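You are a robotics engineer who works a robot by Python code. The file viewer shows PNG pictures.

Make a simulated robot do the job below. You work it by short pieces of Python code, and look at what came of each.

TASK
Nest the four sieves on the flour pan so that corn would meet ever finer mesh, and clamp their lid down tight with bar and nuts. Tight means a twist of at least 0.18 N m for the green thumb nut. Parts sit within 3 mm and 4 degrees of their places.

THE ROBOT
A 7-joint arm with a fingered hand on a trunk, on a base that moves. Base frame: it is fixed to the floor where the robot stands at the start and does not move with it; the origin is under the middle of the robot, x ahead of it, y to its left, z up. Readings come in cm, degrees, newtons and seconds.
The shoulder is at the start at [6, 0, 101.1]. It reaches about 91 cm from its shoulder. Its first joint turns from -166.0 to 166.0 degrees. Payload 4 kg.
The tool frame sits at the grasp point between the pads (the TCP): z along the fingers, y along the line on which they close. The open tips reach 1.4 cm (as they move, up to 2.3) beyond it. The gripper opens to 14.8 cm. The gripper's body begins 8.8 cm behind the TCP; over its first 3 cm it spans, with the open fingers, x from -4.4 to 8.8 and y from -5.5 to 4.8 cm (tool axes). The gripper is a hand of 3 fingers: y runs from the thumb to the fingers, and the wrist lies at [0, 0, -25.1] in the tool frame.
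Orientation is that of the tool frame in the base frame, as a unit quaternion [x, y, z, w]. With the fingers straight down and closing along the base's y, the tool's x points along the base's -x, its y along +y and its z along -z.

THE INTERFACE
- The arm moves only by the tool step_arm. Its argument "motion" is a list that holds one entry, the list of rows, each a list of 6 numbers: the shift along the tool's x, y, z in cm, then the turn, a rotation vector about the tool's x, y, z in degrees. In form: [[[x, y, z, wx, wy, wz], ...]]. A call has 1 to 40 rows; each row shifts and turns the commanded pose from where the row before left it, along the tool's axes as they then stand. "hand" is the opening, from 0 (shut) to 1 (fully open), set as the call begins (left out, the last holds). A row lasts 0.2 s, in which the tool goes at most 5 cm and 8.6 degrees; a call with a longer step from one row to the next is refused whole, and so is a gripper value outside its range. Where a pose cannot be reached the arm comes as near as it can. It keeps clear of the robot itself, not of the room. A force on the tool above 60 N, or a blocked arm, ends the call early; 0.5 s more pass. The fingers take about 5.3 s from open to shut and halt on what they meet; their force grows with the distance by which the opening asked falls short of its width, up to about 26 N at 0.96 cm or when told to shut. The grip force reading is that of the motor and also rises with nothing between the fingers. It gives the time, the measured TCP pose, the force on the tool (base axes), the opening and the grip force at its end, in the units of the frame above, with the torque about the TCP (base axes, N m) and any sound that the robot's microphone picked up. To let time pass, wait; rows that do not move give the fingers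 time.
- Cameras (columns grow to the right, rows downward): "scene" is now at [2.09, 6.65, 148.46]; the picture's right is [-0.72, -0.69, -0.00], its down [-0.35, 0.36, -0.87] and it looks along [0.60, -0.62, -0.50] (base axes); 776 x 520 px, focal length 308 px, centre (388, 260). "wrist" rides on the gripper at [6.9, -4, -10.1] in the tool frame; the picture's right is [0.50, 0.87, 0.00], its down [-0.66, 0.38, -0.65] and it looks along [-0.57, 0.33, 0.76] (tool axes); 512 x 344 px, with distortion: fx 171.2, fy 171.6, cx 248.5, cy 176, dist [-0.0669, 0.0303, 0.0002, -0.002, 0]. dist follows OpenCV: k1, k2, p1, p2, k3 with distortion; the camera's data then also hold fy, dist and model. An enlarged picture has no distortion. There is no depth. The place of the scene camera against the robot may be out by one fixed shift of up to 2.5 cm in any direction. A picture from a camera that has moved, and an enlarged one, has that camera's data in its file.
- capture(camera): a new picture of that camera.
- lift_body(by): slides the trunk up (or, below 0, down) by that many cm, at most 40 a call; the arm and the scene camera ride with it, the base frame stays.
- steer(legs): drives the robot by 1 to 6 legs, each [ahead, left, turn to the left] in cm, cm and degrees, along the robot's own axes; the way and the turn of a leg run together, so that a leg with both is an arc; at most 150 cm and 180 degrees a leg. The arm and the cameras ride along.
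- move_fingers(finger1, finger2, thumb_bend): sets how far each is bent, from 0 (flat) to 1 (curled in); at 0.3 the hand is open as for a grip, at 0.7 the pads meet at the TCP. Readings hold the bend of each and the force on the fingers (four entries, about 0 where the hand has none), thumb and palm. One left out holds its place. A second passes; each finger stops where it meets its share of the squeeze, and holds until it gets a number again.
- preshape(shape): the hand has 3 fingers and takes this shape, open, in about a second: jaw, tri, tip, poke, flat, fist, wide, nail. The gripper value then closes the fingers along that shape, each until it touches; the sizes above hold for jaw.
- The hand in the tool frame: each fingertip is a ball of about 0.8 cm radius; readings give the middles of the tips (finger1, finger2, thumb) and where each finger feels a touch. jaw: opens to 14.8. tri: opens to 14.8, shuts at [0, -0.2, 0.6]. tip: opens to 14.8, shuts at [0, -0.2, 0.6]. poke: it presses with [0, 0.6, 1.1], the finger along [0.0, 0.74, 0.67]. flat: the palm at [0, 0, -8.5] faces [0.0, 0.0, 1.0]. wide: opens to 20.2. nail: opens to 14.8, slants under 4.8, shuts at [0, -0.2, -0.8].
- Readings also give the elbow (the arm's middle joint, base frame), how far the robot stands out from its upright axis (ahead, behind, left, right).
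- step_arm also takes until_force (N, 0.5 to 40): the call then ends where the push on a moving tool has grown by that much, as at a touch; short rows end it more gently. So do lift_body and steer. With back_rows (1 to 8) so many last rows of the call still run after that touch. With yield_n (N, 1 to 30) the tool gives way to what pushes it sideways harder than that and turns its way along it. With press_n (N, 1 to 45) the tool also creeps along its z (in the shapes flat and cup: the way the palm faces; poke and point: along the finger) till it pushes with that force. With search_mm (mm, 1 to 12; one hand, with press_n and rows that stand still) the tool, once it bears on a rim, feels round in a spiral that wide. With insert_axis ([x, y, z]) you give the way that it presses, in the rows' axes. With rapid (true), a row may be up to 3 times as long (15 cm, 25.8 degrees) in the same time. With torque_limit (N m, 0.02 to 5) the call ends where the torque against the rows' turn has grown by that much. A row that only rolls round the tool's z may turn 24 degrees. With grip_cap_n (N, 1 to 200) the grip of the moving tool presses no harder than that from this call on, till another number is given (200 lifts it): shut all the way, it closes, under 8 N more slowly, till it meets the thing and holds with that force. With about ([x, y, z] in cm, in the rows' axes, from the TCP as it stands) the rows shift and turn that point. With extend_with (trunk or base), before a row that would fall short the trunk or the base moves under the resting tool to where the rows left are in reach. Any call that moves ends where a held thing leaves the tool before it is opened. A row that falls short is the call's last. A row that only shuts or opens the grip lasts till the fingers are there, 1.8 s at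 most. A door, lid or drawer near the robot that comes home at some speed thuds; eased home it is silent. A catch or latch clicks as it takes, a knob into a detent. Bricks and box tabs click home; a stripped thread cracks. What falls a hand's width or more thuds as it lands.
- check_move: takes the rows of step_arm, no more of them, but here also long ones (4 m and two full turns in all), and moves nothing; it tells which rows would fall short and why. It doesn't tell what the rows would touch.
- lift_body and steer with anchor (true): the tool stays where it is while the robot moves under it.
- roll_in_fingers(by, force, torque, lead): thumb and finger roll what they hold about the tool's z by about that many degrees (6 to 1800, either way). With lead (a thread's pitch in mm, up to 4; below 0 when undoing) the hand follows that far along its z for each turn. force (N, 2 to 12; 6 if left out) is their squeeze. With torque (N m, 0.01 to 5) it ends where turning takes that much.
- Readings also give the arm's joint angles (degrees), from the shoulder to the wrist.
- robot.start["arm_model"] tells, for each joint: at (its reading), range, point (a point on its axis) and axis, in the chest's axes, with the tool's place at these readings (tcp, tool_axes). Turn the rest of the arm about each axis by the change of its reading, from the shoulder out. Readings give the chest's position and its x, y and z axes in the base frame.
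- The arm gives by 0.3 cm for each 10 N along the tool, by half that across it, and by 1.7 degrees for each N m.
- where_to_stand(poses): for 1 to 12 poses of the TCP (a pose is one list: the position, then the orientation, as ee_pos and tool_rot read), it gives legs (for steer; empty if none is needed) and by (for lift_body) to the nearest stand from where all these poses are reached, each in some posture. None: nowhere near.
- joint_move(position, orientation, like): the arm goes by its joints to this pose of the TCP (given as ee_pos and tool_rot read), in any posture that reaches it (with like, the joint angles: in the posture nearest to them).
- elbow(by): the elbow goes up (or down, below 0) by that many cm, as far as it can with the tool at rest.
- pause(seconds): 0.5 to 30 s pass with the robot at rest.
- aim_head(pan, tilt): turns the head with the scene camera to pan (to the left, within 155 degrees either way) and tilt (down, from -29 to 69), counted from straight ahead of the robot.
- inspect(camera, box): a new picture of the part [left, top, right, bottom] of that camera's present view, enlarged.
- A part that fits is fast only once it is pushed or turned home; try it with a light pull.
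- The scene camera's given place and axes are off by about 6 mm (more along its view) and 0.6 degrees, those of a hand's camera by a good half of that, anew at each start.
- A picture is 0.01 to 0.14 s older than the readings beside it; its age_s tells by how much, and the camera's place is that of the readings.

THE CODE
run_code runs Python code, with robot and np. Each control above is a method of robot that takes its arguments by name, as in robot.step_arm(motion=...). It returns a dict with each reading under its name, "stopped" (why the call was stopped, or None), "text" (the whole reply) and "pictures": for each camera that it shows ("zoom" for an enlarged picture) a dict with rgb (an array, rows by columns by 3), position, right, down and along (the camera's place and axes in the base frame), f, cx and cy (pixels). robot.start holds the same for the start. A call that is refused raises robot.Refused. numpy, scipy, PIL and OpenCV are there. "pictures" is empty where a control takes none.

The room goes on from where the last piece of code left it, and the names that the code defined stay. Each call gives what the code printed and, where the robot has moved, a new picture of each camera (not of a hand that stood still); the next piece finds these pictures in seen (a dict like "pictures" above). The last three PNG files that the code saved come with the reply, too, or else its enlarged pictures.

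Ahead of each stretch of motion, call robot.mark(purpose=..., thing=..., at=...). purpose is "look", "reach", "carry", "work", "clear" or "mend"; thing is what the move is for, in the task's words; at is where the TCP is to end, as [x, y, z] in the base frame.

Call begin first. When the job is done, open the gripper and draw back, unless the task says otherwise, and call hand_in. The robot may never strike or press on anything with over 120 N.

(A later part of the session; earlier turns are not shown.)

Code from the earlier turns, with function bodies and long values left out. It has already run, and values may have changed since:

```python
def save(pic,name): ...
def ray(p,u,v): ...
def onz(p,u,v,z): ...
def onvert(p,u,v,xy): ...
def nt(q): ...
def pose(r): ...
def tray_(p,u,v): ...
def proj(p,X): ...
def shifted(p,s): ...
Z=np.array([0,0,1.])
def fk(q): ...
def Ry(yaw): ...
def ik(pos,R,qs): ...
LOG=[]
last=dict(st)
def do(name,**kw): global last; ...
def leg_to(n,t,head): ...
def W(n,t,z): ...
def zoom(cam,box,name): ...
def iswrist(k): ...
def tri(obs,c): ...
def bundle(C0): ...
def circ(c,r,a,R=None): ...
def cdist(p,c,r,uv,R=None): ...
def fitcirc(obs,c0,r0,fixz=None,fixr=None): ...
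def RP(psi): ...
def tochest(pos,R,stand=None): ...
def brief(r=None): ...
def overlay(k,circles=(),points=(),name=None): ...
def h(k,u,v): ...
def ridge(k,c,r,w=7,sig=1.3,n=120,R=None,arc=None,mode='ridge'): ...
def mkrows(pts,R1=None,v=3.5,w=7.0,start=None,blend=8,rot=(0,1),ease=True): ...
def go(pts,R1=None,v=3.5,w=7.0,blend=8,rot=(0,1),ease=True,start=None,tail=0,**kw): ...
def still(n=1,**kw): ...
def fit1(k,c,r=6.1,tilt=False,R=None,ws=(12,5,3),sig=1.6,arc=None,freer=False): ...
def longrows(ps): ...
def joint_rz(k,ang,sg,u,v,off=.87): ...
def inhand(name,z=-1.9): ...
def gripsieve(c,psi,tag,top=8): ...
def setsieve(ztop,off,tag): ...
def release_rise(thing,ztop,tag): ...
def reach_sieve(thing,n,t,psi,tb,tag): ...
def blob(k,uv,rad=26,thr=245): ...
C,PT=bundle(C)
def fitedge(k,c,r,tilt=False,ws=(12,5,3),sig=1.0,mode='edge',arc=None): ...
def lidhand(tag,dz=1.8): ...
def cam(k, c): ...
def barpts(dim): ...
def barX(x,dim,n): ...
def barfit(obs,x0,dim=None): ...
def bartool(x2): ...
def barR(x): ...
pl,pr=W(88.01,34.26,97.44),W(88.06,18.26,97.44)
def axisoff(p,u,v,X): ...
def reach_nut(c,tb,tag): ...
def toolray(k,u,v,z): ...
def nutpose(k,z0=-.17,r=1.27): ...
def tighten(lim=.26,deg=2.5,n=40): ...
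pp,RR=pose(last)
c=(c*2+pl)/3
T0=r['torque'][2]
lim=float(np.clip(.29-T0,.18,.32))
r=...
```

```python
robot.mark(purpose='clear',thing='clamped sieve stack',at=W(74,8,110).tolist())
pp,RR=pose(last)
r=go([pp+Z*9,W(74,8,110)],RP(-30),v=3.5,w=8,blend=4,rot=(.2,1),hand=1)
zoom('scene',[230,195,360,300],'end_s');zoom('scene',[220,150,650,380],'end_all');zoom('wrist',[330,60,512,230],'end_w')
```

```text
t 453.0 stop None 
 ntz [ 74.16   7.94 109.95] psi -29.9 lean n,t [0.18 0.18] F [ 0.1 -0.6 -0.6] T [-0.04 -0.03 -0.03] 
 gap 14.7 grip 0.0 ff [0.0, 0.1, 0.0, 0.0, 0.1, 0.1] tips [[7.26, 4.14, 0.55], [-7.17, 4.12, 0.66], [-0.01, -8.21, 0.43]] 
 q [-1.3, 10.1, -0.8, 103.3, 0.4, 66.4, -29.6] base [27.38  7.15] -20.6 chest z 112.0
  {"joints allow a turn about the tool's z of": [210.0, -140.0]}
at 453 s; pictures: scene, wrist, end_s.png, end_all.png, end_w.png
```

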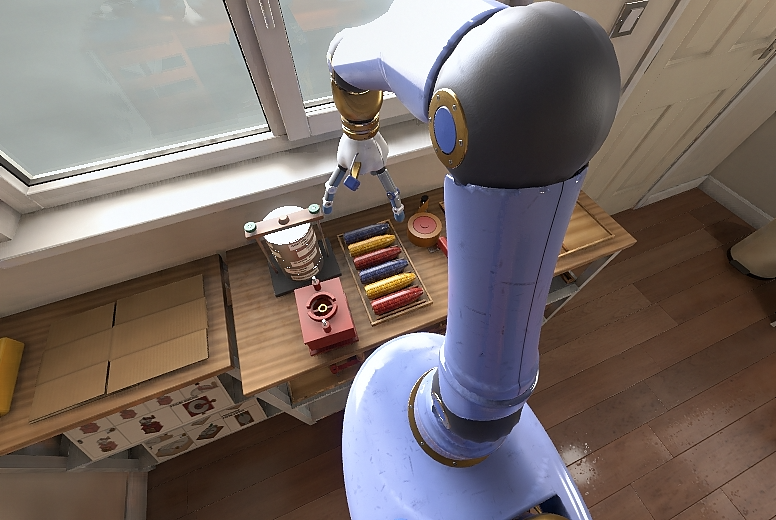

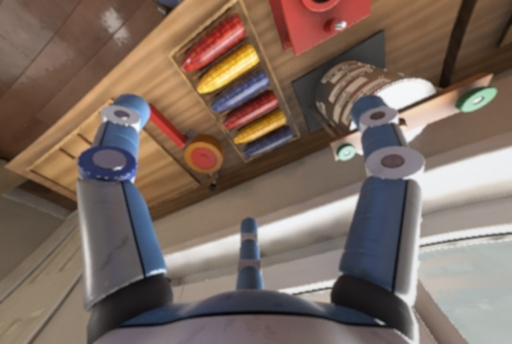

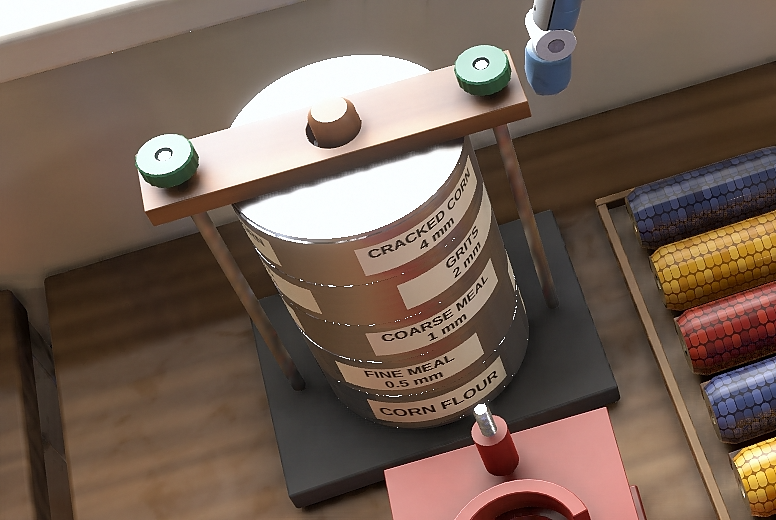

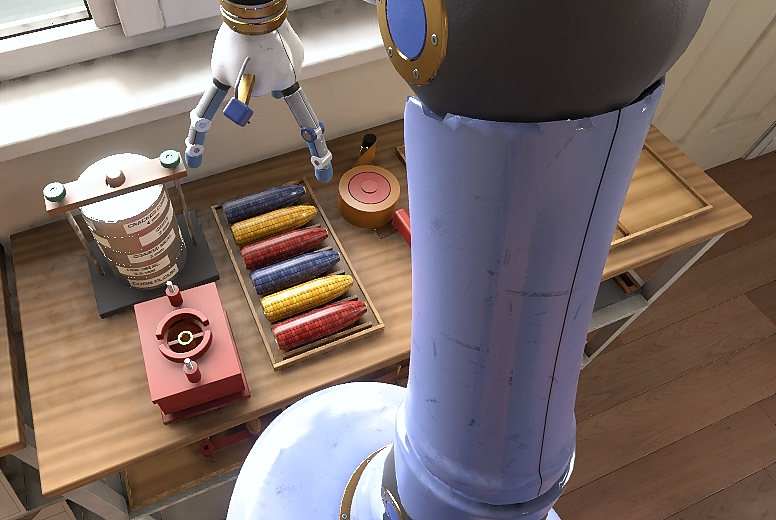

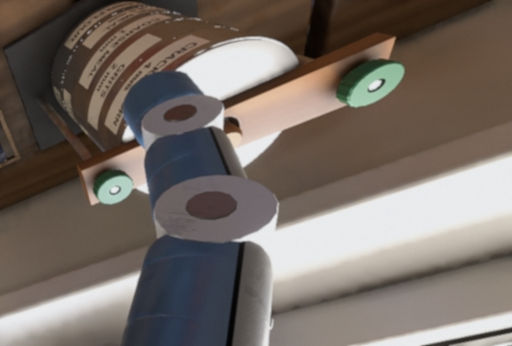

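```python
import re
print([(v['time'],l) for n,v in LOG for l in v['text'].split('\n') if re.search('sound|thud|crack|click|heard|bump',l)])
print('largest force reading',max(np.linalg.norm(v['ft_force']) for n,v in LOG))
p=cam('end_s',C);a=onz(p,164,156,97.44);b=onz(p,481,65,97.44);k=onz(p,328,109,97.3);print(nt(a),nt(b),'knob off axis',nt(k-(a+b)/2)[:2])
```

```text
[]
largest force reading 5.238320341483518
[87.906 34.323 97.44 ] [87.976 18.35  97.44 ] knob off axis [ 0.138 -0.093]
at 453 s; pictures: none, as the robot has not moved
```

Request:
hand_in()

```text
Handed in.
```

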